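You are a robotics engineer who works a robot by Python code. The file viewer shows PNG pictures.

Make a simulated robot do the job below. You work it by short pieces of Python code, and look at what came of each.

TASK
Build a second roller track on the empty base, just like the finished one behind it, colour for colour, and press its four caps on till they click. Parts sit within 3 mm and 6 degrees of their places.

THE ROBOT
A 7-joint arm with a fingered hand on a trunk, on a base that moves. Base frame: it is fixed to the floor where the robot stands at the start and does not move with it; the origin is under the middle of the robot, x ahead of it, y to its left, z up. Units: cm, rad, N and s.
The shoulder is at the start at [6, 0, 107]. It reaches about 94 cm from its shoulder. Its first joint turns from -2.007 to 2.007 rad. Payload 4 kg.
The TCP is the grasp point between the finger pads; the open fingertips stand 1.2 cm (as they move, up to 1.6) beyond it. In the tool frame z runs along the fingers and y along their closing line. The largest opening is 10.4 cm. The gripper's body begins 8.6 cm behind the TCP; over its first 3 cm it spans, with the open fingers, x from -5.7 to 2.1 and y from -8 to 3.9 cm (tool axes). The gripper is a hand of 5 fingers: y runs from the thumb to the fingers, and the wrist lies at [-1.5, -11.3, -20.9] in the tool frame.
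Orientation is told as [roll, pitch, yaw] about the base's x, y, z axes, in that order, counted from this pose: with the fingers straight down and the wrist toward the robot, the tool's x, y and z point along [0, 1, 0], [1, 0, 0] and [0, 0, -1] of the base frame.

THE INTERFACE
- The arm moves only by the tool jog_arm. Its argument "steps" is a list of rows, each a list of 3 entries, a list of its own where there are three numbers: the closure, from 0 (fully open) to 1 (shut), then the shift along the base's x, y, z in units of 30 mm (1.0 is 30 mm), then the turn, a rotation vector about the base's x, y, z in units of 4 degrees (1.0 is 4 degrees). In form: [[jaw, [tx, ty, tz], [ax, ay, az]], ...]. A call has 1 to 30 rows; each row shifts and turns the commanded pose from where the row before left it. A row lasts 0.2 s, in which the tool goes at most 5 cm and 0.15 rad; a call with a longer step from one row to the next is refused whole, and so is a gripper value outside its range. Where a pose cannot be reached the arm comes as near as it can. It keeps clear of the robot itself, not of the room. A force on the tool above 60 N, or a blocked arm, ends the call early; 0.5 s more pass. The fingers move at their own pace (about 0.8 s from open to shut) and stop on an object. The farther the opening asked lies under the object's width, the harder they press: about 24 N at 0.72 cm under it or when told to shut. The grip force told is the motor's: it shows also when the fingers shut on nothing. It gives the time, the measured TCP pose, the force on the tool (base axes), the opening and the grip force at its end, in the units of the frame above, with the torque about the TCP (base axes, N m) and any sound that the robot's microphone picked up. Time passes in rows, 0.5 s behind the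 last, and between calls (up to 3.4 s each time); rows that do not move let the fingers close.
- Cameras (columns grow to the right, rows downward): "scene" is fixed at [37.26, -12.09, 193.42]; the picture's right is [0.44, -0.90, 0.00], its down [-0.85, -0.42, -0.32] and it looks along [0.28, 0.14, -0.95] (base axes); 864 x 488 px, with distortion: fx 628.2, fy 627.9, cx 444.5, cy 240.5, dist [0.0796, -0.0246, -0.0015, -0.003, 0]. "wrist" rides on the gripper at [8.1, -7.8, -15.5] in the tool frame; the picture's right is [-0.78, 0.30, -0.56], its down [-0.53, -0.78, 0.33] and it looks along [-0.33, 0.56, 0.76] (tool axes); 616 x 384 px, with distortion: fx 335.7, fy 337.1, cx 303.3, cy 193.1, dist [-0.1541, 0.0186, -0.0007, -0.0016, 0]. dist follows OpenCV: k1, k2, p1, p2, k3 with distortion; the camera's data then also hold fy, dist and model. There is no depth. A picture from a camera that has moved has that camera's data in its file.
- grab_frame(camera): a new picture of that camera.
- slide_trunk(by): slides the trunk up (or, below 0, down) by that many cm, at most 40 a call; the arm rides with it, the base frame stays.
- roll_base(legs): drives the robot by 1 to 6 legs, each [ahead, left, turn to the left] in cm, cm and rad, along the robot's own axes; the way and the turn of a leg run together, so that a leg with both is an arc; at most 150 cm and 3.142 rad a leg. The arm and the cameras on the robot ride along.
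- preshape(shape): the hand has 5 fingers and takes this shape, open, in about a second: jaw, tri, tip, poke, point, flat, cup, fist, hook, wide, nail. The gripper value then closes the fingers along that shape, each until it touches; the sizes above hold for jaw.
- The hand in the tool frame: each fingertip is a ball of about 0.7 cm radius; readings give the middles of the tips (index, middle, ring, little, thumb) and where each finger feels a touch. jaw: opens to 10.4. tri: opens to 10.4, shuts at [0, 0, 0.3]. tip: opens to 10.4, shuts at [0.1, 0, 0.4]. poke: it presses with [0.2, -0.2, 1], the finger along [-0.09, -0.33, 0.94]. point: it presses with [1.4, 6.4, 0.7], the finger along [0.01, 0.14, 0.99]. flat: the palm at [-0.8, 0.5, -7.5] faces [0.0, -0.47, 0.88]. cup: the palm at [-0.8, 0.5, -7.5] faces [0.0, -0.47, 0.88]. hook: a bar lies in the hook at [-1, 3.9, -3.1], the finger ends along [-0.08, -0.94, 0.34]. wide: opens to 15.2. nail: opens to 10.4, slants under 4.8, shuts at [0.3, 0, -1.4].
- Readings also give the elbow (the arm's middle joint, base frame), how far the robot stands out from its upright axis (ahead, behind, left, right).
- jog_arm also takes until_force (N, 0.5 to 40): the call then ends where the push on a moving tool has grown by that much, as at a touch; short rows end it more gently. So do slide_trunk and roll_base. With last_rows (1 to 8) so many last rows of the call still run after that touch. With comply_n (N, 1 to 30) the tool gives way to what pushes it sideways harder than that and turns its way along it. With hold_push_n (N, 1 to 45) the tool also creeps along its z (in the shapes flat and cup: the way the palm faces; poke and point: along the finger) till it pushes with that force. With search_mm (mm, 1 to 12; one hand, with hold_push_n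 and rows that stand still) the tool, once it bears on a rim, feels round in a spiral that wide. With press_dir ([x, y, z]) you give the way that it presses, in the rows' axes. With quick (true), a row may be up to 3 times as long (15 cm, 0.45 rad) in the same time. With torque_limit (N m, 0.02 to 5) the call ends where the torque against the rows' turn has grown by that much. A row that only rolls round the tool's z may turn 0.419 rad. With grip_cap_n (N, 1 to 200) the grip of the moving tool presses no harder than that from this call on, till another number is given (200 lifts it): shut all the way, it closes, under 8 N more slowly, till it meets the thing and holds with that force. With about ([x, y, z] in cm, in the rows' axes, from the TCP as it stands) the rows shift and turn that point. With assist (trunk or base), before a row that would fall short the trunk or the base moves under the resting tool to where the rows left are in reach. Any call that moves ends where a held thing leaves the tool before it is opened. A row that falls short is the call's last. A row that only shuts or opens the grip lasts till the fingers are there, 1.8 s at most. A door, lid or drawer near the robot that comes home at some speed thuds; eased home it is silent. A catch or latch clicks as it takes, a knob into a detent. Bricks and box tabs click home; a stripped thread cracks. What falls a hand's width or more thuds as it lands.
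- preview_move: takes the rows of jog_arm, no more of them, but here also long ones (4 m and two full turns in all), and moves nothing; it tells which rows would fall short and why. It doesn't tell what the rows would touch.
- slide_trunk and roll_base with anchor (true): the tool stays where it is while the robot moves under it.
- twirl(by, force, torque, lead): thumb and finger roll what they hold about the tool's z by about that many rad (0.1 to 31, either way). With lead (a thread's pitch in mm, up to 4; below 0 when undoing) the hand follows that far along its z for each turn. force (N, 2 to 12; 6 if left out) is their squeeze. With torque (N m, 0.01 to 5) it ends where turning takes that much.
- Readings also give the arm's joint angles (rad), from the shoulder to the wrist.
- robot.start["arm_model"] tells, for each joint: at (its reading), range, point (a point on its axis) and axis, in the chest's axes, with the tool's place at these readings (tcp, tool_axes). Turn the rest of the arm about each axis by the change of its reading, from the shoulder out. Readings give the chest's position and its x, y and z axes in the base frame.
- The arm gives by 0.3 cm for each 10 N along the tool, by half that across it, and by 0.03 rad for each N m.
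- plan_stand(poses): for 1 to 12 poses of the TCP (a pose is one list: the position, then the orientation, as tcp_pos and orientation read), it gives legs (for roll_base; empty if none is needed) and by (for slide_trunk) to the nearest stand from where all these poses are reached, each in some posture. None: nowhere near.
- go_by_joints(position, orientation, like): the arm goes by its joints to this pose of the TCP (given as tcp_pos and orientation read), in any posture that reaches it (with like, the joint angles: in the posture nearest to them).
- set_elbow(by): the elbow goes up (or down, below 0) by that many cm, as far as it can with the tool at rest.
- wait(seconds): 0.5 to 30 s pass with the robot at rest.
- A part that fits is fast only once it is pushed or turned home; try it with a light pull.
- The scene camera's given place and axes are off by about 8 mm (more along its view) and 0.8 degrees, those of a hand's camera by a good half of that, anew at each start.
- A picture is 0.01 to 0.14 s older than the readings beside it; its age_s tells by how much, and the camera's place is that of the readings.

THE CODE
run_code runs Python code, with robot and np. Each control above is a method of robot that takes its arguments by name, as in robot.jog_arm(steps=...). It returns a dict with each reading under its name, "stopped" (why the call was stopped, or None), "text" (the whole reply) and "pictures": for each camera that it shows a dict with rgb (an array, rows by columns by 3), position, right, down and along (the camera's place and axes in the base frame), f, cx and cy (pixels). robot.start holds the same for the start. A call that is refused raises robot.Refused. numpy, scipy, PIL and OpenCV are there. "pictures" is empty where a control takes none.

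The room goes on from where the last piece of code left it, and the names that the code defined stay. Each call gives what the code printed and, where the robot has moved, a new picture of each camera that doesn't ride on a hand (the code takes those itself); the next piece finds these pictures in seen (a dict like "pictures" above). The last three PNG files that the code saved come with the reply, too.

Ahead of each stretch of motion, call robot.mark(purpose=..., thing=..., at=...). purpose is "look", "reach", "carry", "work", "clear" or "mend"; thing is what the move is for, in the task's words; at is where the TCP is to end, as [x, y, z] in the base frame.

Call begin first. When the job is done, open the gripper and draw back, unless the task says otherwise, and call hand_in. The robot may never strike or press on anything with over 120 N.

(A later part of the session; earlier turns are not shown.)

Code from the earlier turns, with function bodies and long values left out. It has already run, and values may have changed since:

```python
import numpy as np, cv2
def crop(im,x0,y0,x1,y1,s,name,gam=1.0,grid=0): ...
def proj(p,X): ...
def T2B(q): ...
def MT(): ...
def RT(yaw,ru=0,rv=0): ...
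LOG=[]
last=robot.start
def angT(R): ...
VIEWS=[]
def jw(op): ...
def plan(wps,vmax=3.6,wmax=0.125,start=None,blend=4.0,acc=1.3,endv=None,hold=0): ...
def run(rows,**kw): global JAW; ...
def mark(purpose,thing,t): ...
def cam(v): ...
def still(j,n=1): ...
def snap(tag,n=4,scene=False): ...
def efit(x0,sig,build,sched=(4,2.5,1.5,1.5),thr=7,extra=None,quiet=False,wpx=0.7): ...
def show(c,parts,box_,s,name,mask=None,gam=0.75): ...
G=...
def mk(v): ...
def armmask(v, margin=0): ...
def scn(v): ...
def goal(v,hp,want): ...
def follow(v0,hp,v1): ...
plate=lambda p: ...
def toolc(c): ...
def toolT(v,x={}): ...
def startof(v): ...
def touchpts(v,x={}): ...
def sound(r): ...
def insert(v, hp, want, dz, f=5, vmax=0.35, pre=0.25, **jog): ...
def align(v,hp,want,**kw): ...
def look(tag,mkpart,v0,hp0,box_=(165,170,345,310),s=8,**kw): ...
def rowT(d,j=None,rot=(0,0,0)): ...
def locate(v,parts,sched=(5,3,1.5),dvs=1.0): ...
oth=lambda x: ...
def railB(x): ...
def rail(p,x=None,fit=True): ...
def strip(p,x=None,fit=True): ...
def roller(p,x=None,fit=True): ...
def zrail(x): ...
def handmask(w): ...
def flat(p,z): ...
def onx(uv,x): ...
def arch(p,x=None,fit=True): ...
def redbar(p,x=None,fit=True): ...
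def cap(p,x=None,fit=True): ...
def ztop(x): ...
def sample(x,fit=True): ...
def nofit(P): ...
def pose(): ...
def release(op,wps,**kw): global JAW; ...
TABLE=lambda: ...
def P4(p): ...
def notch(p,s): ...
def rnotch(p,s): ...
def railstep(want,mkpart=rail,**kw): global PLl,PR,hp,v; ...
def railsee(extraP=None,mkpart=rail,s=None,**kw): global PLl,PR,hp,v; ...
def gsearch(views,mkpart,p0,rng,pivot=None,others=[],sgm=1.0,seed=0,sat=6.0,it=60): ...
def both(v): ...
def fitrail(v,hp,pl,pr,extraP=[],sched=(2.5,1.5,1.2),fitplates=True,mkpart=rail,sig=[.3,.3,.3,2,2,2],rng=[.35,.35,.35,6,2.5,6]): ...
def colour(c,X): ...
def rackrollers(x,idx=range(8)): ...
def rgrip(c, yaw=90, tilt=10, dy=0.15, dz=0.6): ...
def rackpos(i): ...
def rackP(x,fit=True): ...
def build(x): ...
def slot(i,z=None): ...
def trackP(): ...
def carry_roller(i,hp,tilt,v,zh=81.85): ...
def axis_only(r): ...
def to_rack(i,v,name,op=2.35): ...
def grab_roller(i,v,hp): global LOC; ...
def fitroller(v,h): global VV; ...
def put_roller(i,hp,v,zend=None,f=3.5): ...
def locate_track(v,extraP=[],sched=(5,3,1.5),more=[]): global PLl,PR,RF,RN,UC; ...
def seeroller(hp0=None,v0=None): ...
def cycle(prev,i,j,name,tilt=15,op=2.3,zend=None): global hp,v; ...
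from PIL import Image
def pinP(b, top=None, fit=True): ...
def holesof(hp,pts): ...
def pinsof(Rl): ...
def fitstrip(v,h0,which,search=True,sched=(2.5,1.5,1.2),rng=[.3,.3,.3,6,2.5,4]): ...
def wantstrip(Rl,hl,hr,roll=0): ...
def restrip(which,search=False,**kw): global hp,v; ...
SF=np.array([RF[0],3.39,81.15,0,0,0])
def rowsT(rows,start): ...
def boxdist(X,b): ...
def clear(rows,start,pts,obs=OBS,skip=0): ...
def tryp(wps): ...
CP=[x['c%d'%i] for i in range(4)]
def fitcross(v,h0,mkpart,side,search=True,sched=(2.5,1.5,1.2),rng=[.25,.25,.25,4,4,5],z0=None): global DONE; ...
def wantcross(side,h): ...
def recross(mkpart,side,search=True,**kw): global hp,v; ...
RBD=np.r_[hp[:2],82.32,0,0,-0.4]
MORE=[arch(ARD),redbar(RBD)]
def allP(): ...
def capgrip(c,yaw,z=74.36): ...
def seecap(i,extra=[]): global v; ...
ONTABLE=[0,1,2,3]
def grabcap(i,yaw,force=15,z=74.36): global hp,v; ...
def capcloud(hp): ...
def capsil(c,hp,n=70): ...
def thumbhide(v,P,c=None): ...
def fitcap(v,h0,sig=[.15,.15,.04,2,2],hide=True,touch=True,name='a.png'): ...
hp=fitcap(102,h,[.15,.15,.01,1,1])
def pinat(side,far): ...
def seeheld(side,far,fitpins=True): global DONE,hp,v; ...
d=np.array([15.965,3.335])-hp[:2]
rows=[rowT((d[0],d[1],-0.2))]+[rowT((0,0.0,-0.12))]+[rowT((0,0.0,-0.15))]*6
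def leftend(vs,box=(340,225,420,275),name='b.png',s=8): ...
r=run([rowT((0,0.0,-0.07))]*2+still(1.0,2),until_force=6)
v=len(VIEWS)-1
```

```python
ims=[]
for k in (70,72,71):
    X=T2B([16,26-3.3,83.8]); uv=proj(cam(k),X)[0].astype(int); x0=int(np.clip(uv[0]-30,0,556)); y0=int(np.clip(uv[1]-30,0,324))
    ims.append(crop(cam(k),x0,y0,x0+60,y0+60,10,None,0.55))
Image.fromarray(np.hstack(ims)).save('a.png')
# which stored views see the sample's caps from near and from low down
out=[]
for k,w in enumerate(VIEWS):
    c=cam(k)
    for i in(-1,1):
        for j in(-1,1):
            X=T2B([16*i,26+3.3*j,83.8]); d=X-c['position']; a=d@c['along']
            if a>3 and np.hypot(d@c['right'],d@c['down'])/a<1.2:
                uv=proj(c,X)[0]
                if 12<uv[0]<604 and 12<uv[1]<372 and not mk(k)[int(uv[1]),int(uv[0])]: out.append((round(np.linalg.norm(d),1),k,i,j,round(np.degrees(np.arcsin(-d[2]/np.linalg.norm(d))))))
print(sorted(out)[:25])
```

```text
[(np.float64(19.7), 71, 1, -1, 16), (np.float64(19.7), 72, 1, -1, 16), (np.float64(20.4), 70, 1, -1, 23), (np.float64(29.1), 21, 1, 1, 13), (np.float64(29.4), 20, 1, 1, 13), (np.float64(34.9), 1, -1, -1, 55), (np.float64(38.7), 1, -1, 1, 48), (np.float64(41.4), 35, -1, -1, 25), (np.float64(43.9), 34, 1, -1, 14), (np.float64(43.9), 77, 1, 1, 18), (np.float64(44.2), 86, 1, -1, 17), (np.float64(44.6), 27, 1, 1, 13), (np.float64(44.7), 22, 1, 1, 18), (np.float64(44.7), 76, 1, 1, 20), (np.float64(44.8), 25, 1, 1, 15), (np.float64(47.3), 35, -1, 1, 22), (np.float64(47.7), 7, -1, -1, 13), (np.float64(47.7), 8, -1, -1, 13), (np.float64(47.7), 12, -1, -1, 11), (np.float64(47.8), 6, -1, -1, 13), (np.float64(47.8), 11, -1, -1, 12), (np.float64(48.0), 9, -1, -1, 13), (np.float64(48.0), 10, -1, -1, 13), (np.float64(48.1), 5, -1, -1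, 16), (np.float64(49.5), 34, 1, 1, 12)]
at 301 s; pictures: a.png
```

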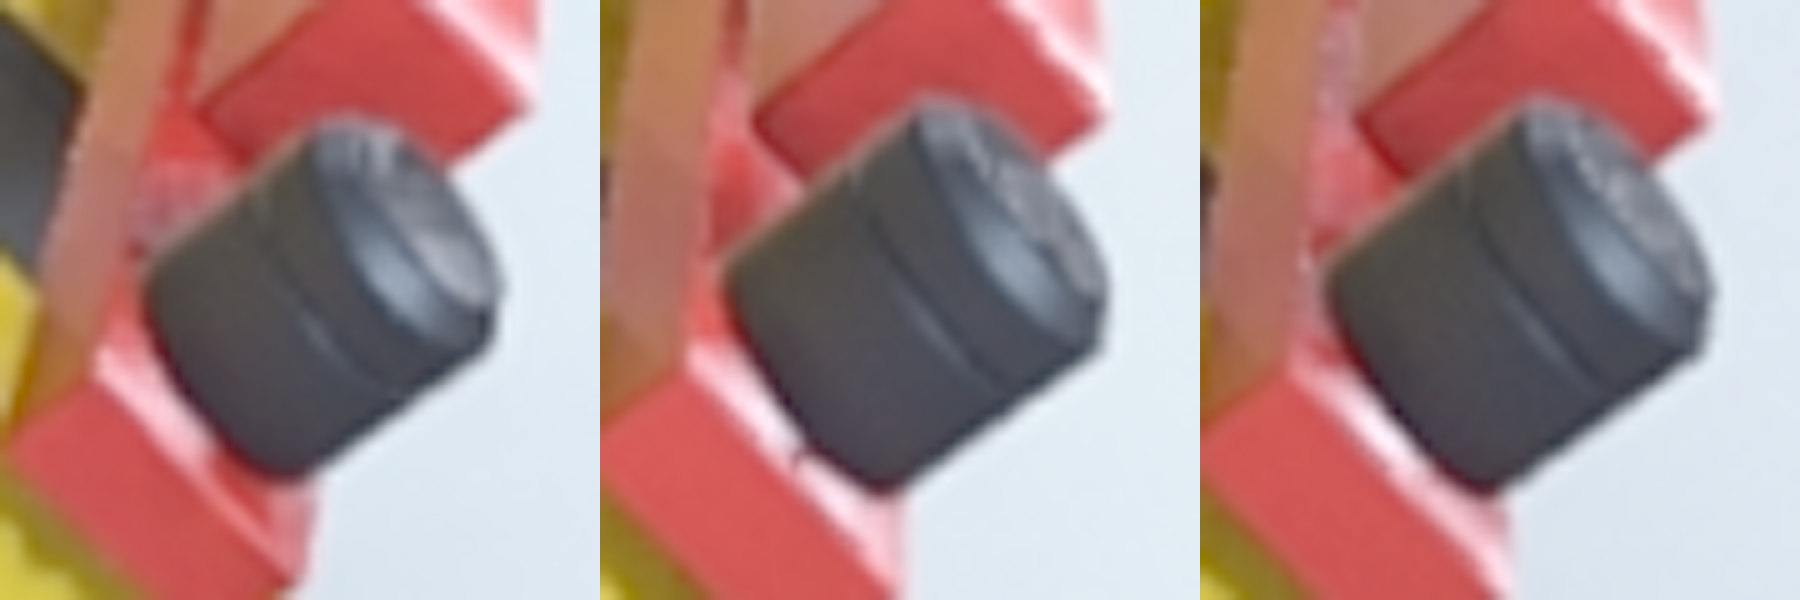

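```python
for k in (70,72):
    x=efit({'b':np.array([16,26,82.3,0,0,0.])},{'b':[.05,.05,.1,.001,.001,.3]},lambda x:[(cam(k),[redbar(x['b'])]+nofit([cap([16,22.7,83.2,0,0,0]),cap([16,29.3,83.2,0,0,0])]),mk(k))],sched=(2,1.5))
    for CH in (1.36,1.42,1.48):
        h=fitcap(k,[x['b'][0],x['b'][1]-3.3,83.2,0,0,0],[.05,.02,.1,.01,.01],hide=False)
        print('CH',CH,'gap',h[2]-x['b'][2]-G['bt'])
CH=1.42
```

```text
edges [(167, 0.41)]
   b [15.995 26.022 82.307 -0.    -0.     0.116] +- [0.014 0.041 0.019 0.001 0.001 0.138]
cap [16.034 22.723 83.192  0.     0.     0.   ] n 59 mean 0.07 sd 0.44 in tool [ 1.019  9.428 -6.577]
CH 1.36 gap 0.033571539090370583
cap [16.034 22.722 83.198  0.     0.     0.   ] n 69 mean 0.03 sd 0.39 in tool [ 1.019  9.427 -6.583]
CH 1.42 gap 0.039875721136450215
cap [16.037 22.735 83.172 -0.    -0.     0.   ] n 69 mean 0.28 sd 0.23 in tool [ 1.016  9.44  -6.558]
CH 1.48 gap 0.014215410658376504
edges [(106, 0.5)]
   b [15.992 26.006 82.301  0.    -0.     0.147] +- [0.018 0.043 0.017 0.001 0.001 0.188]
cap [16.011 22.709 83.198  0.    -0.     0.   ] n 56 mean 0.07 sd 0.40 in tool [ 1.164  9.489 -8.846]
Traceback (most recent call last):
  File "code131", line 5, in <module>
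    h=fitcap(k,[x['b'][0],x['b'][1]-3.3,83.2,0,0,0],[.05,.02,.1,.01,.01],hide=False)
  File "code125", line 32, in fitcap
    P,N=capsil(c,h); m=P.mean(0).astype(int); overlay(c,(m[0]-45,m[1]-40,m[0]+45,m[1]+40),9,[(P,(255,0,0)),(E,(0,255,0))],name,0.6,20)
                                              ~~~~~~~^^^^^^^^^^^^^^^^^^^^^^^^^^^^^^^^^^^^^^^^^^^^^^^^^^^^^^^^^^^^^^^^^^^^^^^^^^^^^^^^^
  File "code15", line 12, in overlay
    x0,y0,x1,y1=box; c=crop(w,x0,y0,x1,y1,s,None,gam,grid)
                       ~~~~^^^^^^^^^^^^^^^^^^^^^^^^^^^^^^^
  File "code2", line 12, in crop
    c=cv2.resize(c,None,fx=s,fy=s,interpolation=cv2.INTER_CUBIC).clip(0,1)**gam
      ~~~~~~~~~~^^^^^^^^^^^^^^^^^^^^^^^^^^^^^^^^^^^^^^^^^^^^^^^^
cv2.error: OpenCV(4.12.0) /io/opencv/modules/imgproc/src/resize.cpp:4208: error: (-215:Assertion failed) !ssize.empty() in function 'resize'
at 301 s; pictures: a.png
```

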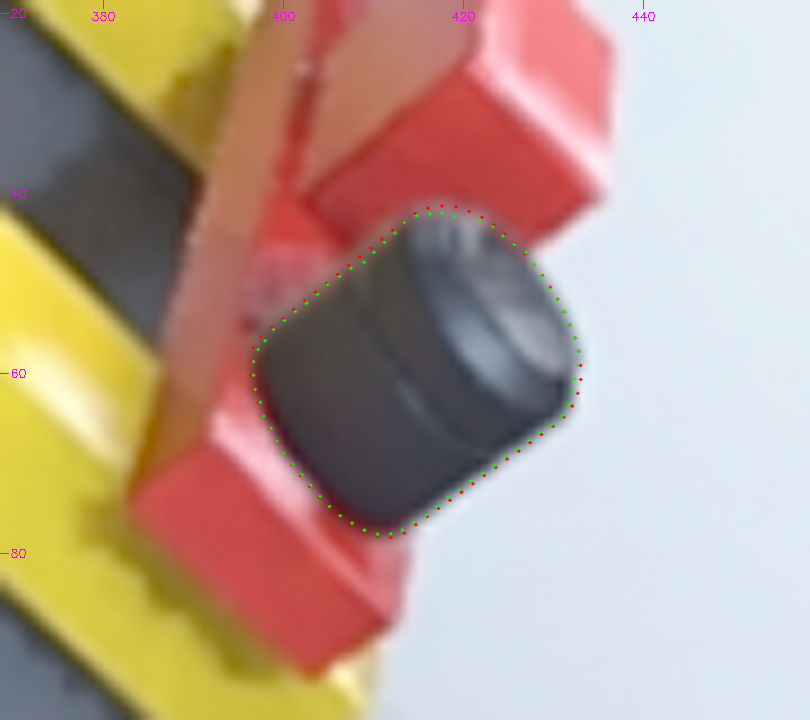

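```python
CH=1.44
locate(106,allP()+sample(G)+[cap(CP[1])]+nofit([cap(hp)]))
for k in (104,105,106):
    x=efit({'b':RBD.copy()},{'b':[.03,.03,.1,.001,.001,.3]},lambda x:[(cam(k),nofit(trackP()+[strip(SF),cap([15.96,3.33,83.25,0,0,0])])+[redbar(x['b'])],mk(k))],sched=(2,1.5),quiet=True)
    h=fitcap(k,[15.96,3.33,83.25,0,0,0],[.02,.02,.2,1,1]); print(k,'bar',x['b'][:3],'gap',h[2]-x['b'][2]-G['bt'],'tool',toolT(k)[0])
```

```text
edges [(708, 0.38)]
  dv [-0.094  0.139 -0.161 -1.604 -1.56  -1.877] tool [15.729  3.451 84.202]
cap [15.95   3.32  83.318  0.099  0.11   0.   ] n 49 mean -0.01 sd 0.30 in tool [-0.129  0.236  1.336]
104 bar [15.943  0.002 82.325] gap 0.1422086077084932 tool [15.694  3.427 84.652]
cap [15.957  3.326 83.269 -0.434  0.256  0.   ] n 43 mean 0.04 sd 0.27 in tool [-0.154  0.21   1.008]
105 bar [15.943  0.002 82.313] gap 0.10430706371100107 tool [15.731  3.461 84.275]
cap [15.963  3.331 83.245 -0.768  0.458  0.   ] n 41 mean 0.05 sd 0.33 in tool [-0.138  0.217  0.958]
106 bar [15.948  0.009 82.307] gap 0.08673243650917661 tool [15.729  3.451 84.202]
at 301 s; pictures: a.png
```

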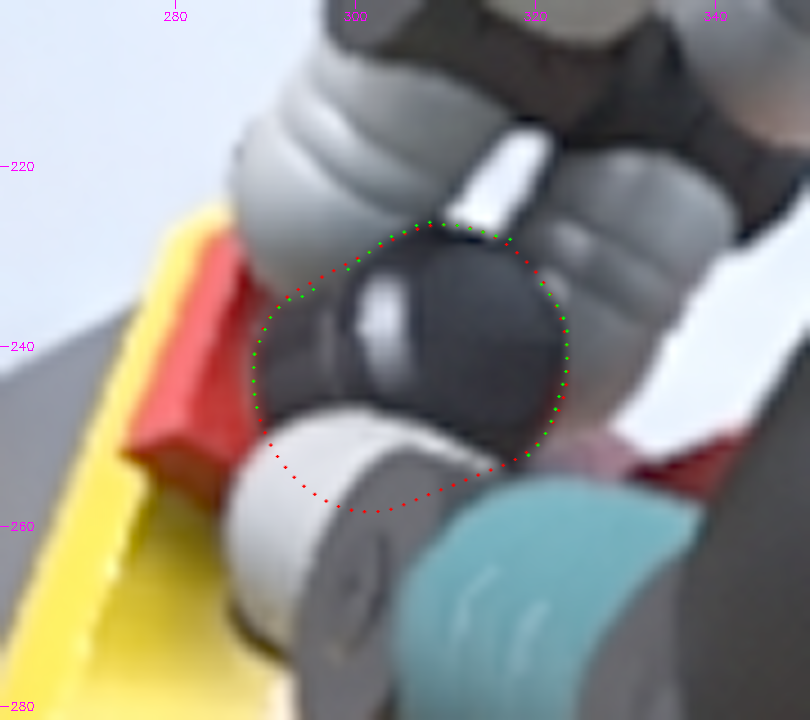

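```python
CAPS={(1,True):np.array([15.96,3.33,83.3,0,0,0])}
def setmore(): MORE[2:]=[cap(c) for c in CAPS.values()]
setmore()
p,R=toolT(v); t,Rg=capgrip(CP[1],-90)
mark('clear','black cap',(p[0],p[1],87.0))
st=(startof(v)[0]+[0,0,0.15],startof(v)[1])
wps=[((p[0]+0.1,p[1],88.0),RT(-90),None,2.5),((t[0],t[1],87.5),Rg,jw(2.6),6),(t+[0,0,2.2],Rg,jw(2.6))]
rows=[rowT((0,0,0.2))]*2+release(2.3,wps,start=st); print(len(rows))
mark('reach','black cap',t); r=run(rows); print(sound(r))
c=seecap(1)
leftend([104,v],box=(340,225,420,325),s=7)
```

```text
16
t 305.1 T [35.7  -4.68 76.44] ang [-89.78   0.2    0.13] F [ 0.4 -0.  -0.3] Tq [-0.02  0.01  0.  ] open 2.4 grip 0.0 stop None {}
[]
view 107
edges [(51, 0.34)]
   c [35.517 -4.559 73.027 -0.    -0.    -0.   ] +- [0.038 0.038 0.001 0.001 0.001 0.001]
tool [35.533 -4.626 76.418]
at 305 s; pictures: scene, a.png, b.png
```

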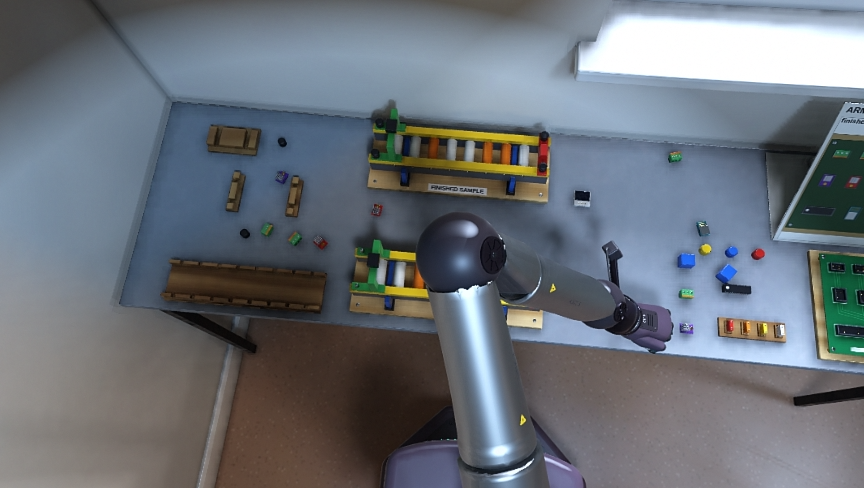

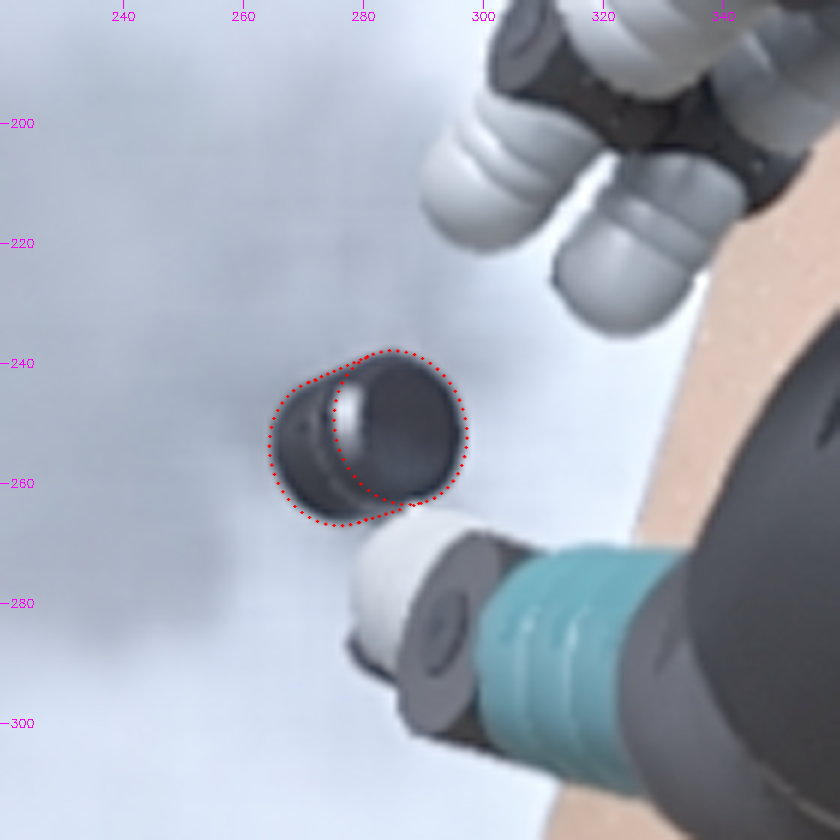

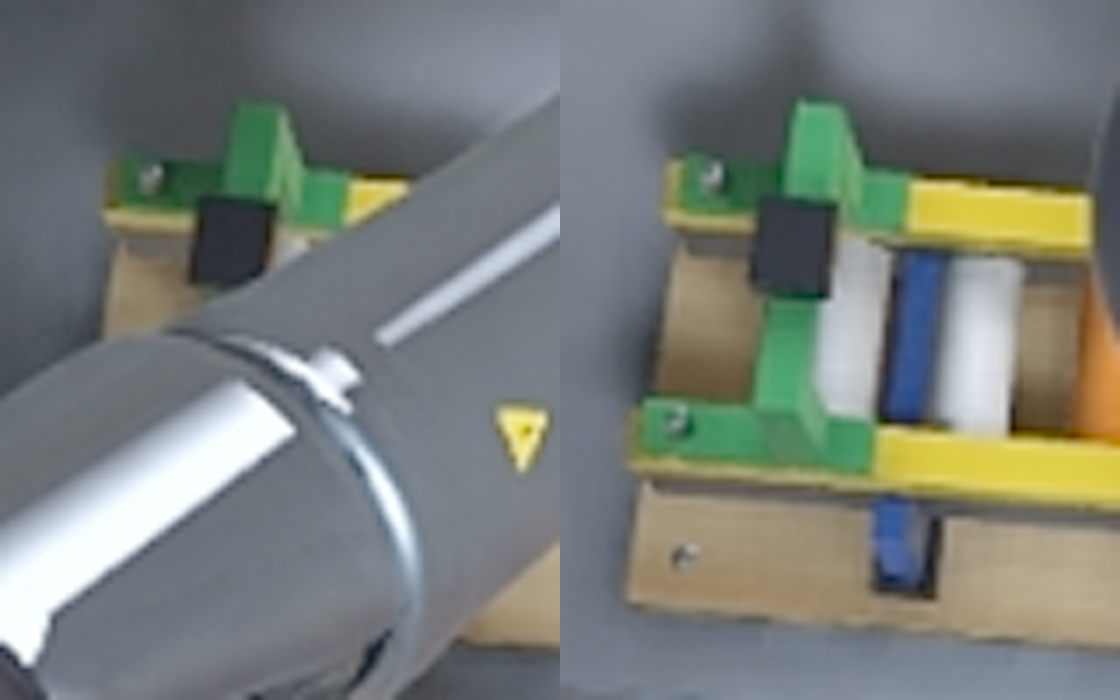

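```python
CP[1]=c; grabcap(1,-90,force=15,z=74.38)
assert 1 not in ONTABLE and sum(t is not None for t in last['touch'])==3
hp=fitcap(v,np.r_[hp[:3],0,0,0],[.15,.15,.01,1,1])
pin=pinat(1,False); want=np.r_[pin+[0,0,0.45],0,0,hp[5]]; hq=np.r_[hp[:3],0,0,hp[5]]; t,Rn=goal(v,hq,want); p,R=toolT(v); print(t,angT(Rn))
wps=[((p[0]-0.2,p[1],82.0),MT().T@R,None,4),((25,-3.8,87.6),Rn,None,5),((t[0]+0.4,t[1],87.3),Rn,None,1.2),(t,Rn,None)]
rows=plan(wps,start=startof(v),vmax=3.0,acc=0.9,wmax=0.11); print(len(rows))
mark('carry','black cap',t-[0,0,1.2]); r=run(rows); print(sound(r))
seeheld(1,False)
```

```text
t 306.5 T [35.52 -4.54 74.39] ang [-90.08  -0.28  -0.08] F [ 0.5 -0.3  0.5] Tq [ 0.03  0.04 -0.01] open 2.31 grip 0.1 stop None {}
view 108
edges [(41, 0.39)]
  dv [-0.03   0.106 -0.066  1.434  0.581 -0.111] tool [35.385 -4.474 74.389]
[ 0.032 -0.065 -0.009]
t 307.8 T [35.51 -4.54 74.38] ang [-90.09  -0.28  -0.07] F [-0.3 -0.1  0.5] Tq [ 0.02 -0.01  0.02] open 0.81 grip 10.6 stop None {'mean force': [0.1, 0.14, 0.28], 'touch': [[0.51, 0.76, 0.29], [-0.66, 0.83, 0.32], None, None, [-0.08, -0.52, 0.3]]}
view 109
edges [(13, 0.24)]
   hp [35.72  -4.62  73.028  0.471  1.137 -0.   ] +- [0.089 0.083 0.02  1.206 1.728 0.001]
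  dv [-0.024  0.022 -0.001  0.314  0.338 -0.064] touch [] tool [35.504 -4.451 74.367]
cap in tool [-0.162  0.216  1.34 ]
[[0.9, 1.13, 0.45], [-0.93, 1.21, 0.39], [-2.43, -0.69, -5.9], [-3.57, -0.78, -6.48], [0.13, -1.02, 0.31]]
cap [35.769 -4.625 73.029  0.202  0.162  0.   ] n 49 mean 0.03 sd 0.39 in tool [-0.167  0.265  1.339]
[15.659 -3.123 85.753] [-90.135  -0.252  -0.012]
14
t 311.4 T [15.59 -3.2  85.75] ang [-90.08  -0.25  -0.12] F [ 0.1  0.8 -0.6] Tq [0. 0. 0.] open 0.69 grip 10.8 stop None {'touch': [[0.44, 0.67, 0.28], [-0.67, 0.88, 0.42], None, None, [-0.14, -0.57, 0.3]]}
[]
view 110
edges [(745, 0.51)]
  dv [-0.061  0.078 -0.057  2.218  0.499 -0.181] tool [15.423 -3.115 85.795]
expected [15.724 -3.31  84.464  0.217  0.207 -0.034]
cap [15.788 -3.395 84.5    1.951  0.454 -0.034] n 36 mean 0.09 sd 0.49 in tool [-0.252  0.329  1.305]
pin [15.915 -3.324 83.965] bar hole [15.929 -3.325 82.32 ] strip hole [15.949 -3.274 81.151] cap-pin [-0.128 -0.071  0.535] tool [15.46  -3.137 85.803]
at 311 s; pictures: scene, a.png, b.png
```

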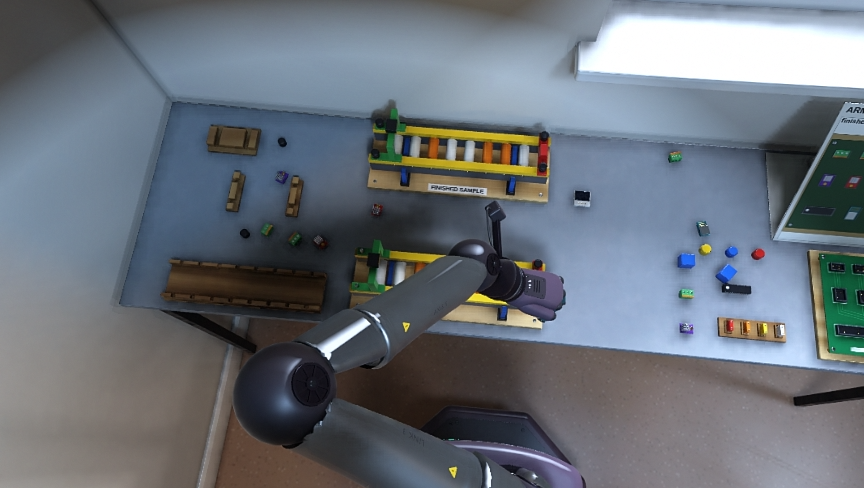

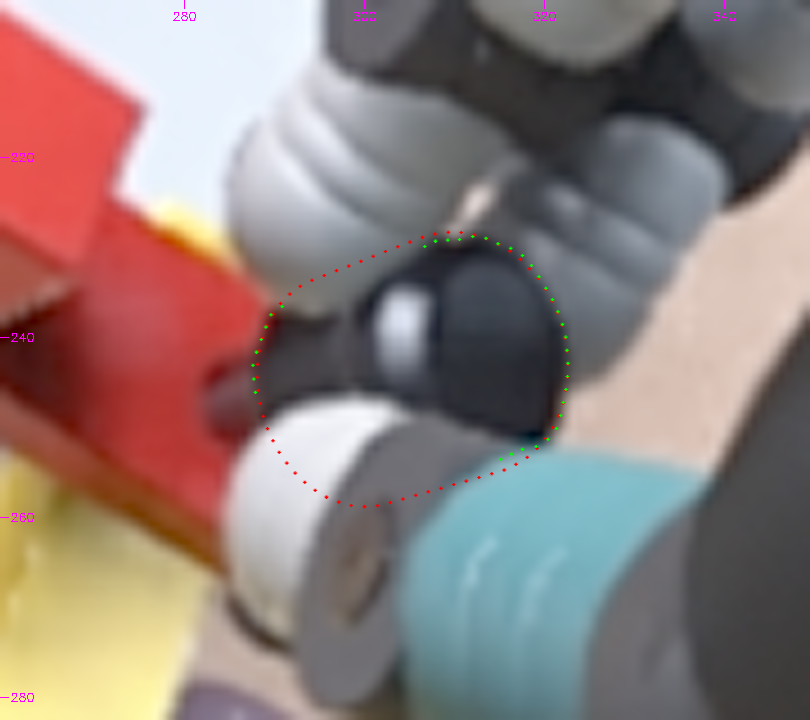

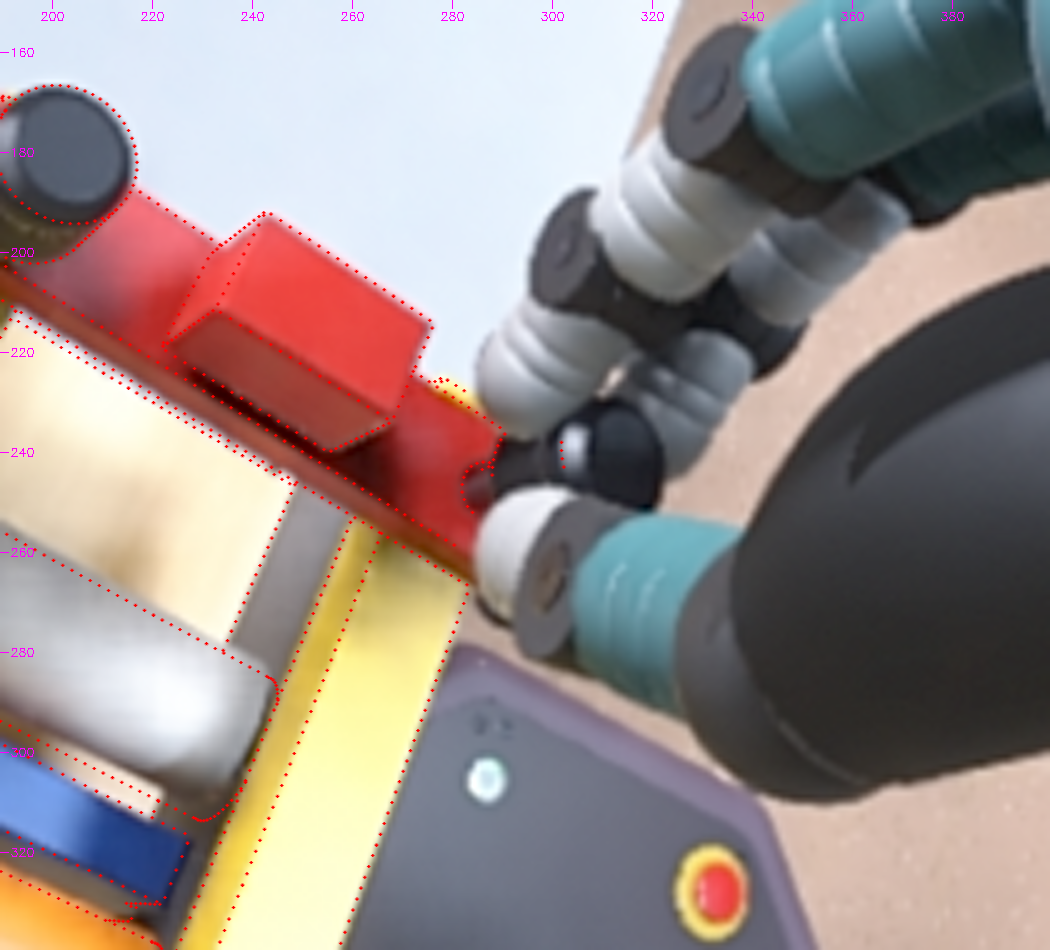

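```python
seeheld(1,False)
Image.fromarray(np.hstack([crop(VIEWS[k],270,210,340,275,8,None,0.5) for k in (109,110,v)])).save('b.png')
```

```text
view 111
edges [(720, 0.45)]
  dv [-0.013  0.074 -0.089  1.919  0.859 -0.848] tool [15.425 -3.13  85.845]
expected [15.783 -3.399 84.516  1.974  0.45  -0.031]
cap [15.774 -3.391 84.522  2.517  0.7   -0.031] n 37 mean 0.14 sd 0.52 in tool [-0.244  0.32   1.298]
pin [15.911 -3.344 83.965] bar hole [15.931 -3.331 82.321] strip hole [15.951 -3.281 81.151] cap-pin [-0.137 -0.048  0.557] tool [15.455 -3.141 85.819]
at 311 s; pictures: a.png, b.png
```

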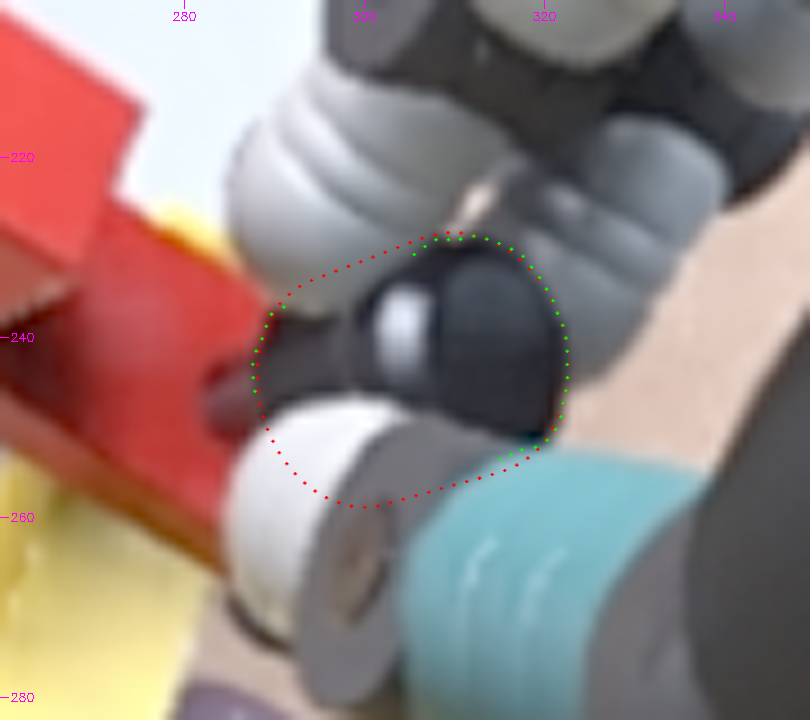

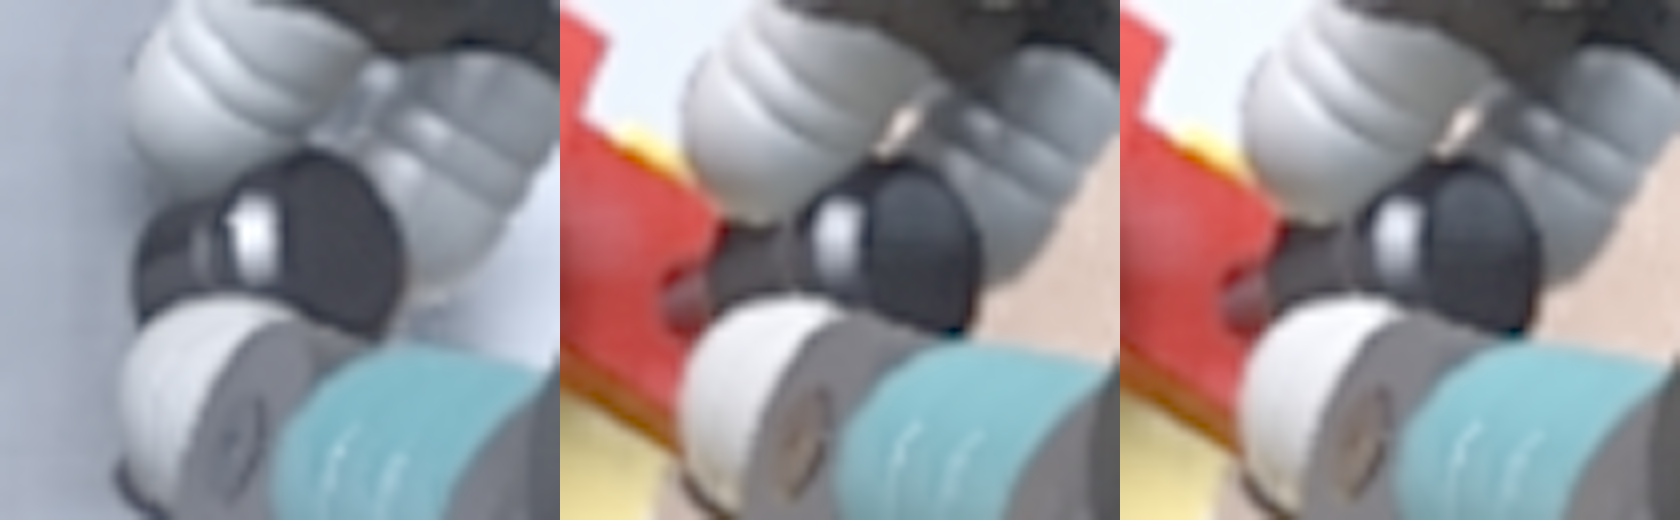

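```python
def thumbhide(v,P,c=None):
    p,R=toolT(v); c=cam(v); th=np.array(VIEWS[v]['read']['fingertips'][4]); th=np.array([0.02,th[1],0.3]); hid=np.zeros(len(P),bool)
    for t in np.linspace(0,1,8):
        X=T2B(p+R@(th+t*np.array([0,-1.6,-1.8]))); uv=proj(c,X)[0]; d=(X-c['position'])@c['along']; hid|=np.linalg.norm(P-uv,axis=1)<(0.72+0.35*t)*c['f']/d+4
    return hid
hp=fitcap(v,np.r_[hp[:3],0,0,0],[.1,.1,.08,2,2])
d=np.array([15.925,-3.325])-hp[:2]; print(d)
if np.linalg.norm(d)<0.3:
    rows=[rowT((d[0],d[1],-0.22))]+[rowT((0,0.0,-0.15))]+[rowT((0,0.0,-0.15))]*6
    r=run(rows,until_force=3); print(sound(r))
    seeheld(1,False)
```

```text
cap [15.765 -3.391 84.55   1.385 -0.094  0.   ] n 34 mean 0.07 sd 0.47 in tool [-0.244  0.312  1.27 ]
[0.16  0.066]
t 313.7 T [15.71 -3.13 84.47] ang [-90.11  -0.21  -0.08] F [ 1.7 -0.2 -0.2] Tq [ 0.01 -0.03  0.03] open 0.69 grip 10.6 stop None {'touch': [[0.43, 0.68, 0.34], [-0.59, 0.9, 0.43], None, None, [0.0, -0.49, 0.27]]}
[]
view 112
edges [(787, 0.39)]
  dv [ 0.035 -0.014 -0.245  1.281 -0.408  0.452] tool [15.597 -3.083 84.666]
expected [15.927 -3.34  83.381  1.368 -0.048 -0.009]
cap [15.95  -3.372 83.398  2.075  0.468 -0.009] n 34 mean 0.08 sd 0.40 in tool [-0.276  0.335  1.253]
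pin [15.895 -3.346 83.965] bar hole [15.915 -3.333 82.323] strip hole [15.951 -3.287 81.152] cap-pin [ 0.055 -0.025 -0.567] tool [15.617 -3.09  84.651]
at 314 s; pictures: scene, a.png, b.png
```

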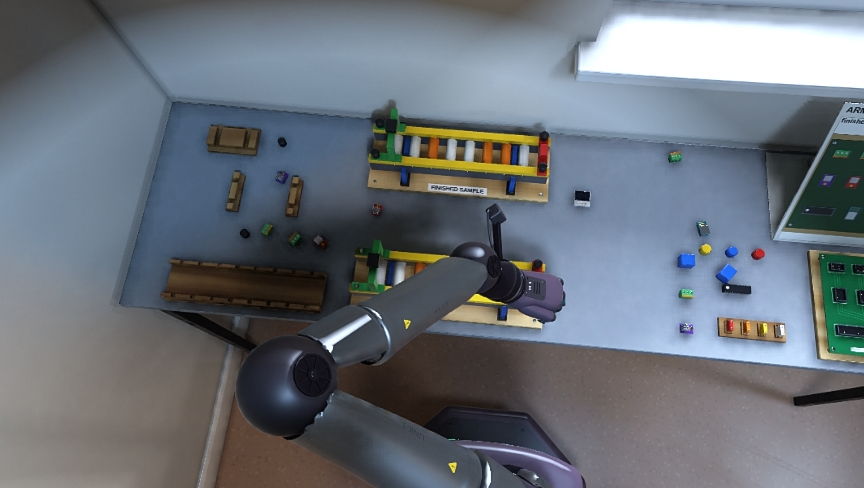

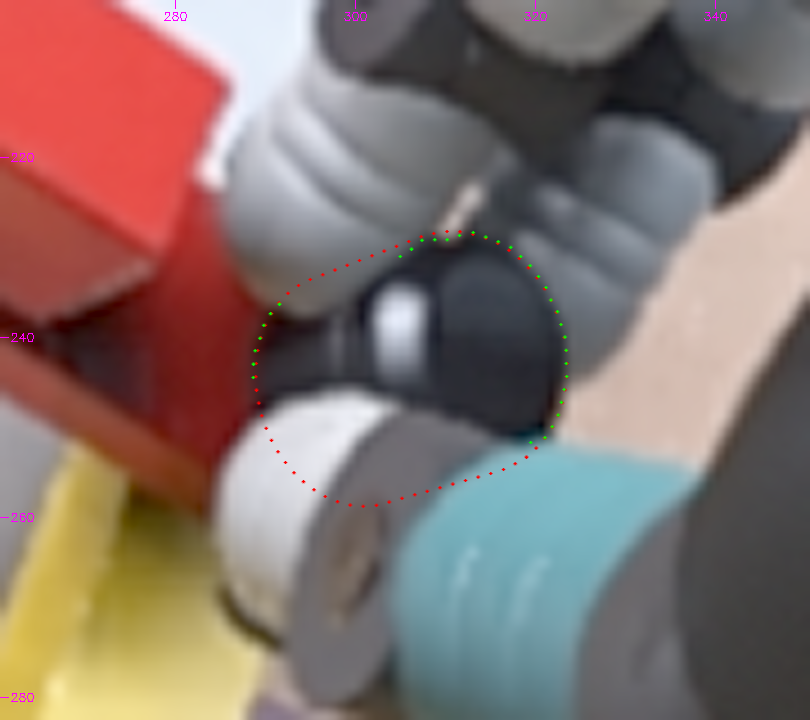

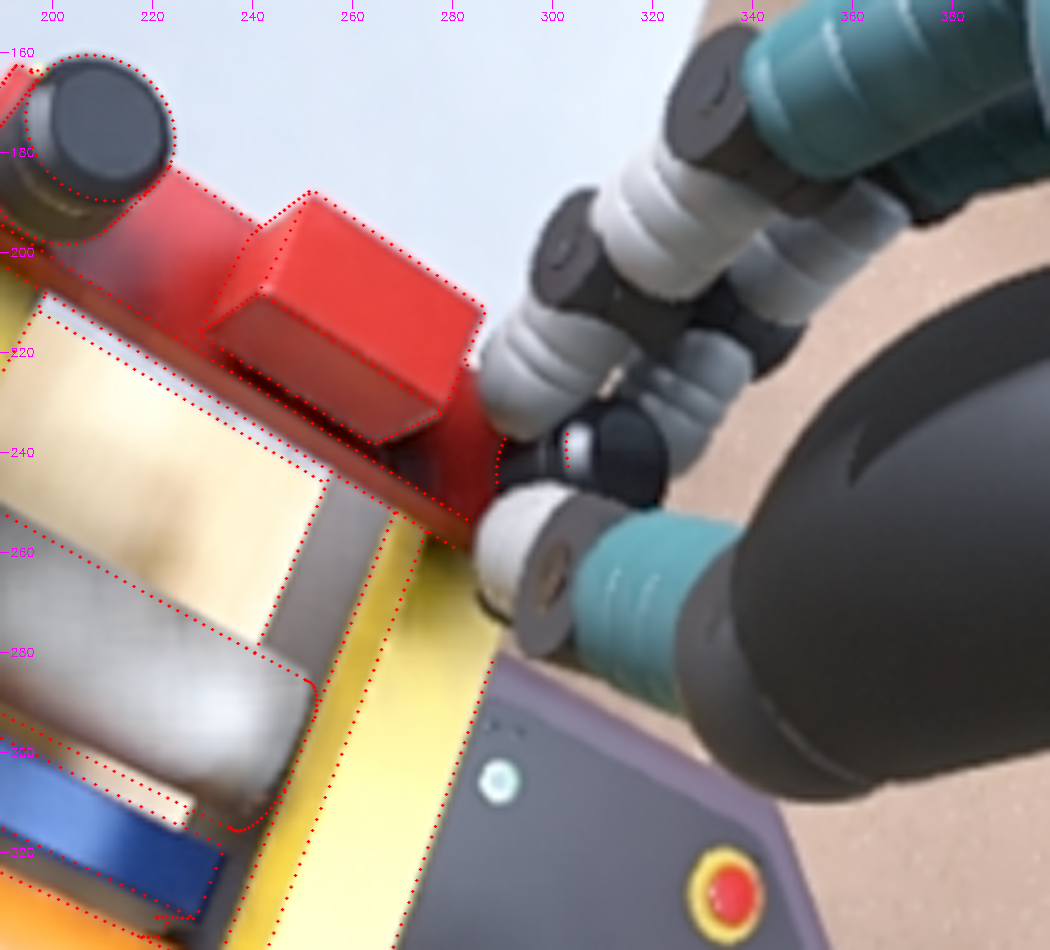

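```python
for k in (110,111,112):
    h=fitcap(k,[15.96,3.33,83.3,0,0,0],[.02,.02,.2,1,1],hide=False)
for r in LOG:
    if r.get('opening',0)>3.0: print(r['clock'],r['shape'],r['opening'],r['fingertips'])
print(robot.start.keys()); print(robot.start['text'][:1500])
crop(VIEWS[0],0,0,616,384,2,'b.png')
```

```text
cap [15.962  3.341 83.344 -0.741  0.092  0.   ] n 70 mean 0.00 sd 0.19 in tool [6.49  0.484 2.432]
cap [15.961  3.338 83.355 -0.652  0.093  0.   ] n 70 mean -0.00 sd 0.18 in tool [6.49  0.488 2.44 ]
cap [15.959  3.337 83.36  -0.27   0.166  0.   ] n 70 mean 0.01 sd 0.25 in tool [6.432 0.324 1.265]
2.0 jaw 10.39 [[0.6, 5.72, 0.3], [-1.1, 5.81, 0.41], [-2.68, 5.95, 0.03], [-4.31, 5.75, -1.86], [-0.01, -5.86, 0.16]]
3.0 tri 10.2 [[0.78, 5.9, 0.23], [-0.94, 5.85, 0.46], [-2.51, -0.64, -5.3], [-3.55, -0.91, -5.56], [-0.01, -5.86, 0.16]]
7.4 tri 3.63 [[0.8, 2.48, 0.45], [-0.9, 2.49, 0.33], [-2.52, -0.76, -5.49], [-3.74, -0.77, -6.11], [0.03, -2.56, 0.37]]
10.8 tri 3.1 [[0.81, 2.24, 0.45], [-0.88, 2.23, 0.35], [-2.52, -0.76, -5.49], [-3.56, -0.78, -6.1], [-0.02, -2.26, 0.33]]
30.2 tri 3.48 [[0.95, 2.33, 0.46], [-0.93, 2.45, 0.41], [-2.47, -0.62, -5.56], [-3.56, -0.96, -6.15], [0.02, -2.5, 0.32]]
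31.1 jaw 9.59 [[0.61, 5.77, 0.31], [-1.1, 5.79, 0.43], [-2.78, 5.15, 0.17], [-4.35, 4.93, -1.45], [-0.08, -5.98, 0.22]]
38.0 jaw 3.32 [[0.6, 2.31, 0.37], [-1.11, 2.27, 0.33], [-2.83, 2.37, -0.04], [-4.32, 2.64, -1.15], [-0.05, -2.4, 0.33]]
98.8 tri 9.75 [[0.92, 5.45, 0.44], [-0.92, 5.81, 0.37], [-2.44, -0.76, -5.3], [-3.6, -0.89, -5.66], [-0.06, -5.8, 0.16]]
256.0 tri 3.09 [[0.8, 2.24, 0.29], [-0.82, 2.2, 0.38], [-2.53, -0.65, -5.48], [-3.64, -0.9, -6.2], [-0.05, -2.37, 0.24]]
dict_keys(['stopped', 'text', 'clock', 'tcp_pos', 'orientation', 'force', 'ft_torque', 'opening', 'finger_force', 'shape', 'fingertips', 'joint angles', 'elbow', 'trunk travel left (down, up)', 'robot x, y, heading', 'stands out', 'chest position', 'chest axes', 'pictures', 'arm_model'])
clock: 0.0
tcp_pos: [51.42, -5.96, 97.54]
orientation: [-0.001, 0.002, -0.002]
force: [-0.1, 0.2, 0.7]
ft_torque: [0.01, 0.03, 0.0]
opening: 10.38
finger_force: 0.1
shape: jaw
fingertips: [[0.6, 5.72, 0.3], [-1.1, 5.81, 0.41], [-2.68, 5.95, 0.03], [-4.31, 5.75, -1.86], [-0.01, -5.86, 0.16]]
joint angles: [0.778, 0.279, 0.635, 2.04, -0.152, 0.241, -0.079]
elbow: [12.63, -7.04, 140.49]
trunk travel left (down, up): [-65.0, 34.0]
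robot x, y, heading: [0.01, 0.09, 0.006]
stands out: [59.0, 27.6, 27.6, 27.6]
chest position: [0.15, -0.06, 106.98]
chest axes: [[1.0, 0.0, -0.001], [0.0, 1.0, -0.0003], [0.001, 0.0003, 1.0]]
at 314 s; pictures: a.png, b.png
```

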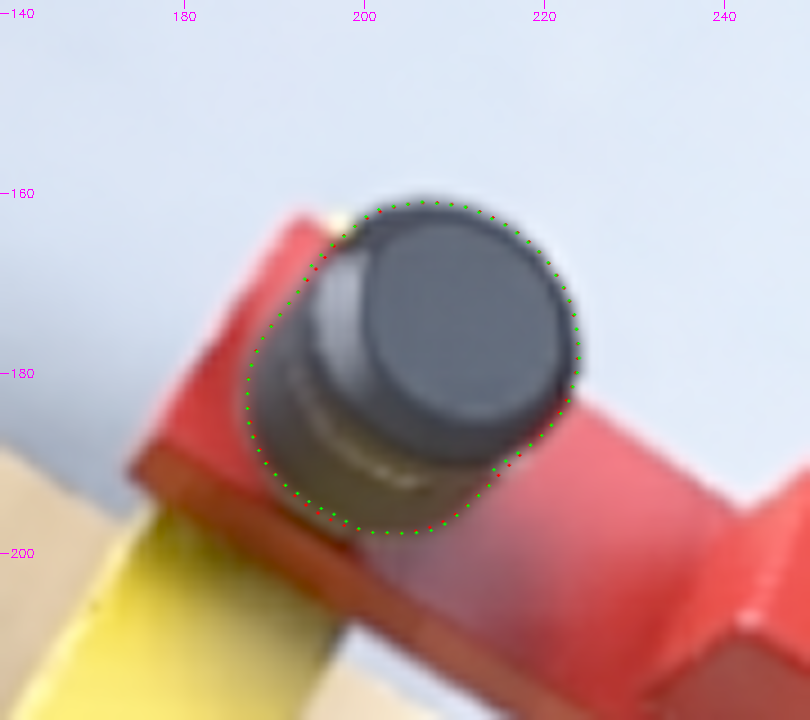

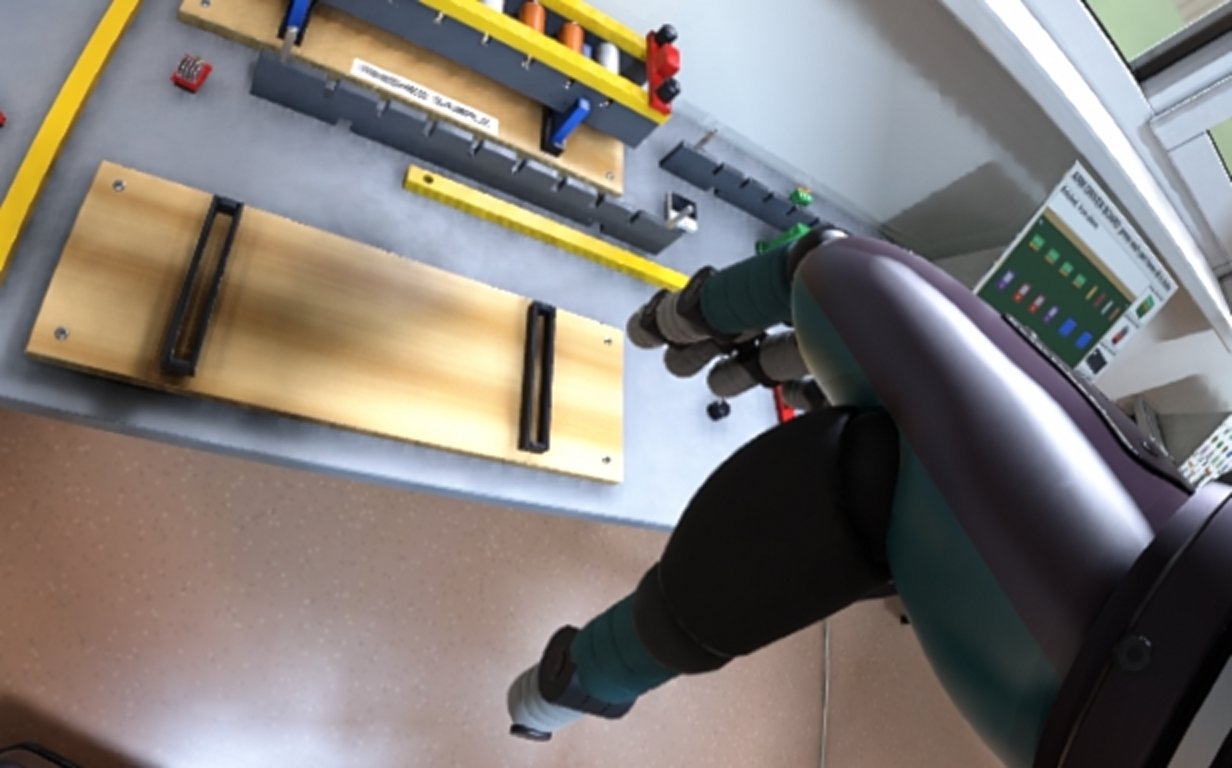

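```python
CAPS[(1,True)]=np.array([15.96,3.34,83.35,0,0,0]); CAPS[(1,False)]=np.array([15.91,-3.34,83.35,0,0,0]); setmore()
FT=np.array([-0.05,5.84,0.35]); TT=np.array([-0.02,-5.87,0.17])
def bracepose(c,h,tilt=-13,du=-0.12,yaw=-90):
    R=RT(yaw,0,tilt); return np.array([c[0]+du,c[1],85.45+h])-MT()@R@FT,R
p,R=toolT(v); t,Rg=bracepose(CAPS[(1,False)],0.6); print(t,t+MT()@Rg@TT)
mark('reach','black cap',t-[0,0,0.6])
wps=[((p[0],p[1],87.6),RT(-90,0,-2),jw(2.4),1.5),((t[0]+0.8,t[1],87.2),RT(-90,0,-11),0.0,2.0),(t,Rg,0.0)]
rows=release(2.3,wps,start=startof(v),vmax=1.8,acc=0.9,wmax=0.07); print(len(rows))
r=run(rows,grip_cap_n=200); print(sound(r))
def seebrace(key,name='a.png'):
    global v
    snap('br',5,True); v=len(VIEWS)-1
    locate(v,allP()+sample(G)); p,R=toolT(v); ft=np.array(last['fingertips']); X=p+ft@R.T
    print('index',X[0].round(2),'middle',X[1].round(2),'thumb',X[4].round(2),'touch',np.round(touchpts(v),2))
    show(cam(v),allP(),(150,80,450,384),3,name,mk(v),0.7)
seebrace((1,False))
```

```text
[10.021 -3.29  85.077] [ 4.34  -3.31  83.591]
9
t 316.6 T [10.15 -3.41 84.89] ang [-90.14   0.15 -13.07] F [ 0.7 -0.1 -0.8] Tq [0.   0.   0.01] open 9.7 grip 0.0 stop None {}
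[]
view 113
edges [(1116, 0.38)]
  dv [-0.003  0.086 -0.239 -1.78   0.893  0.809] tool [ 9.903 -3.309 85.032]
index [15.6  -2.46 86.11] middle [15.68 -4.22 85.94] thumb [ 4.17 -3.34 83.43] touch []
at 320 s; pictures: scene, a.png
```

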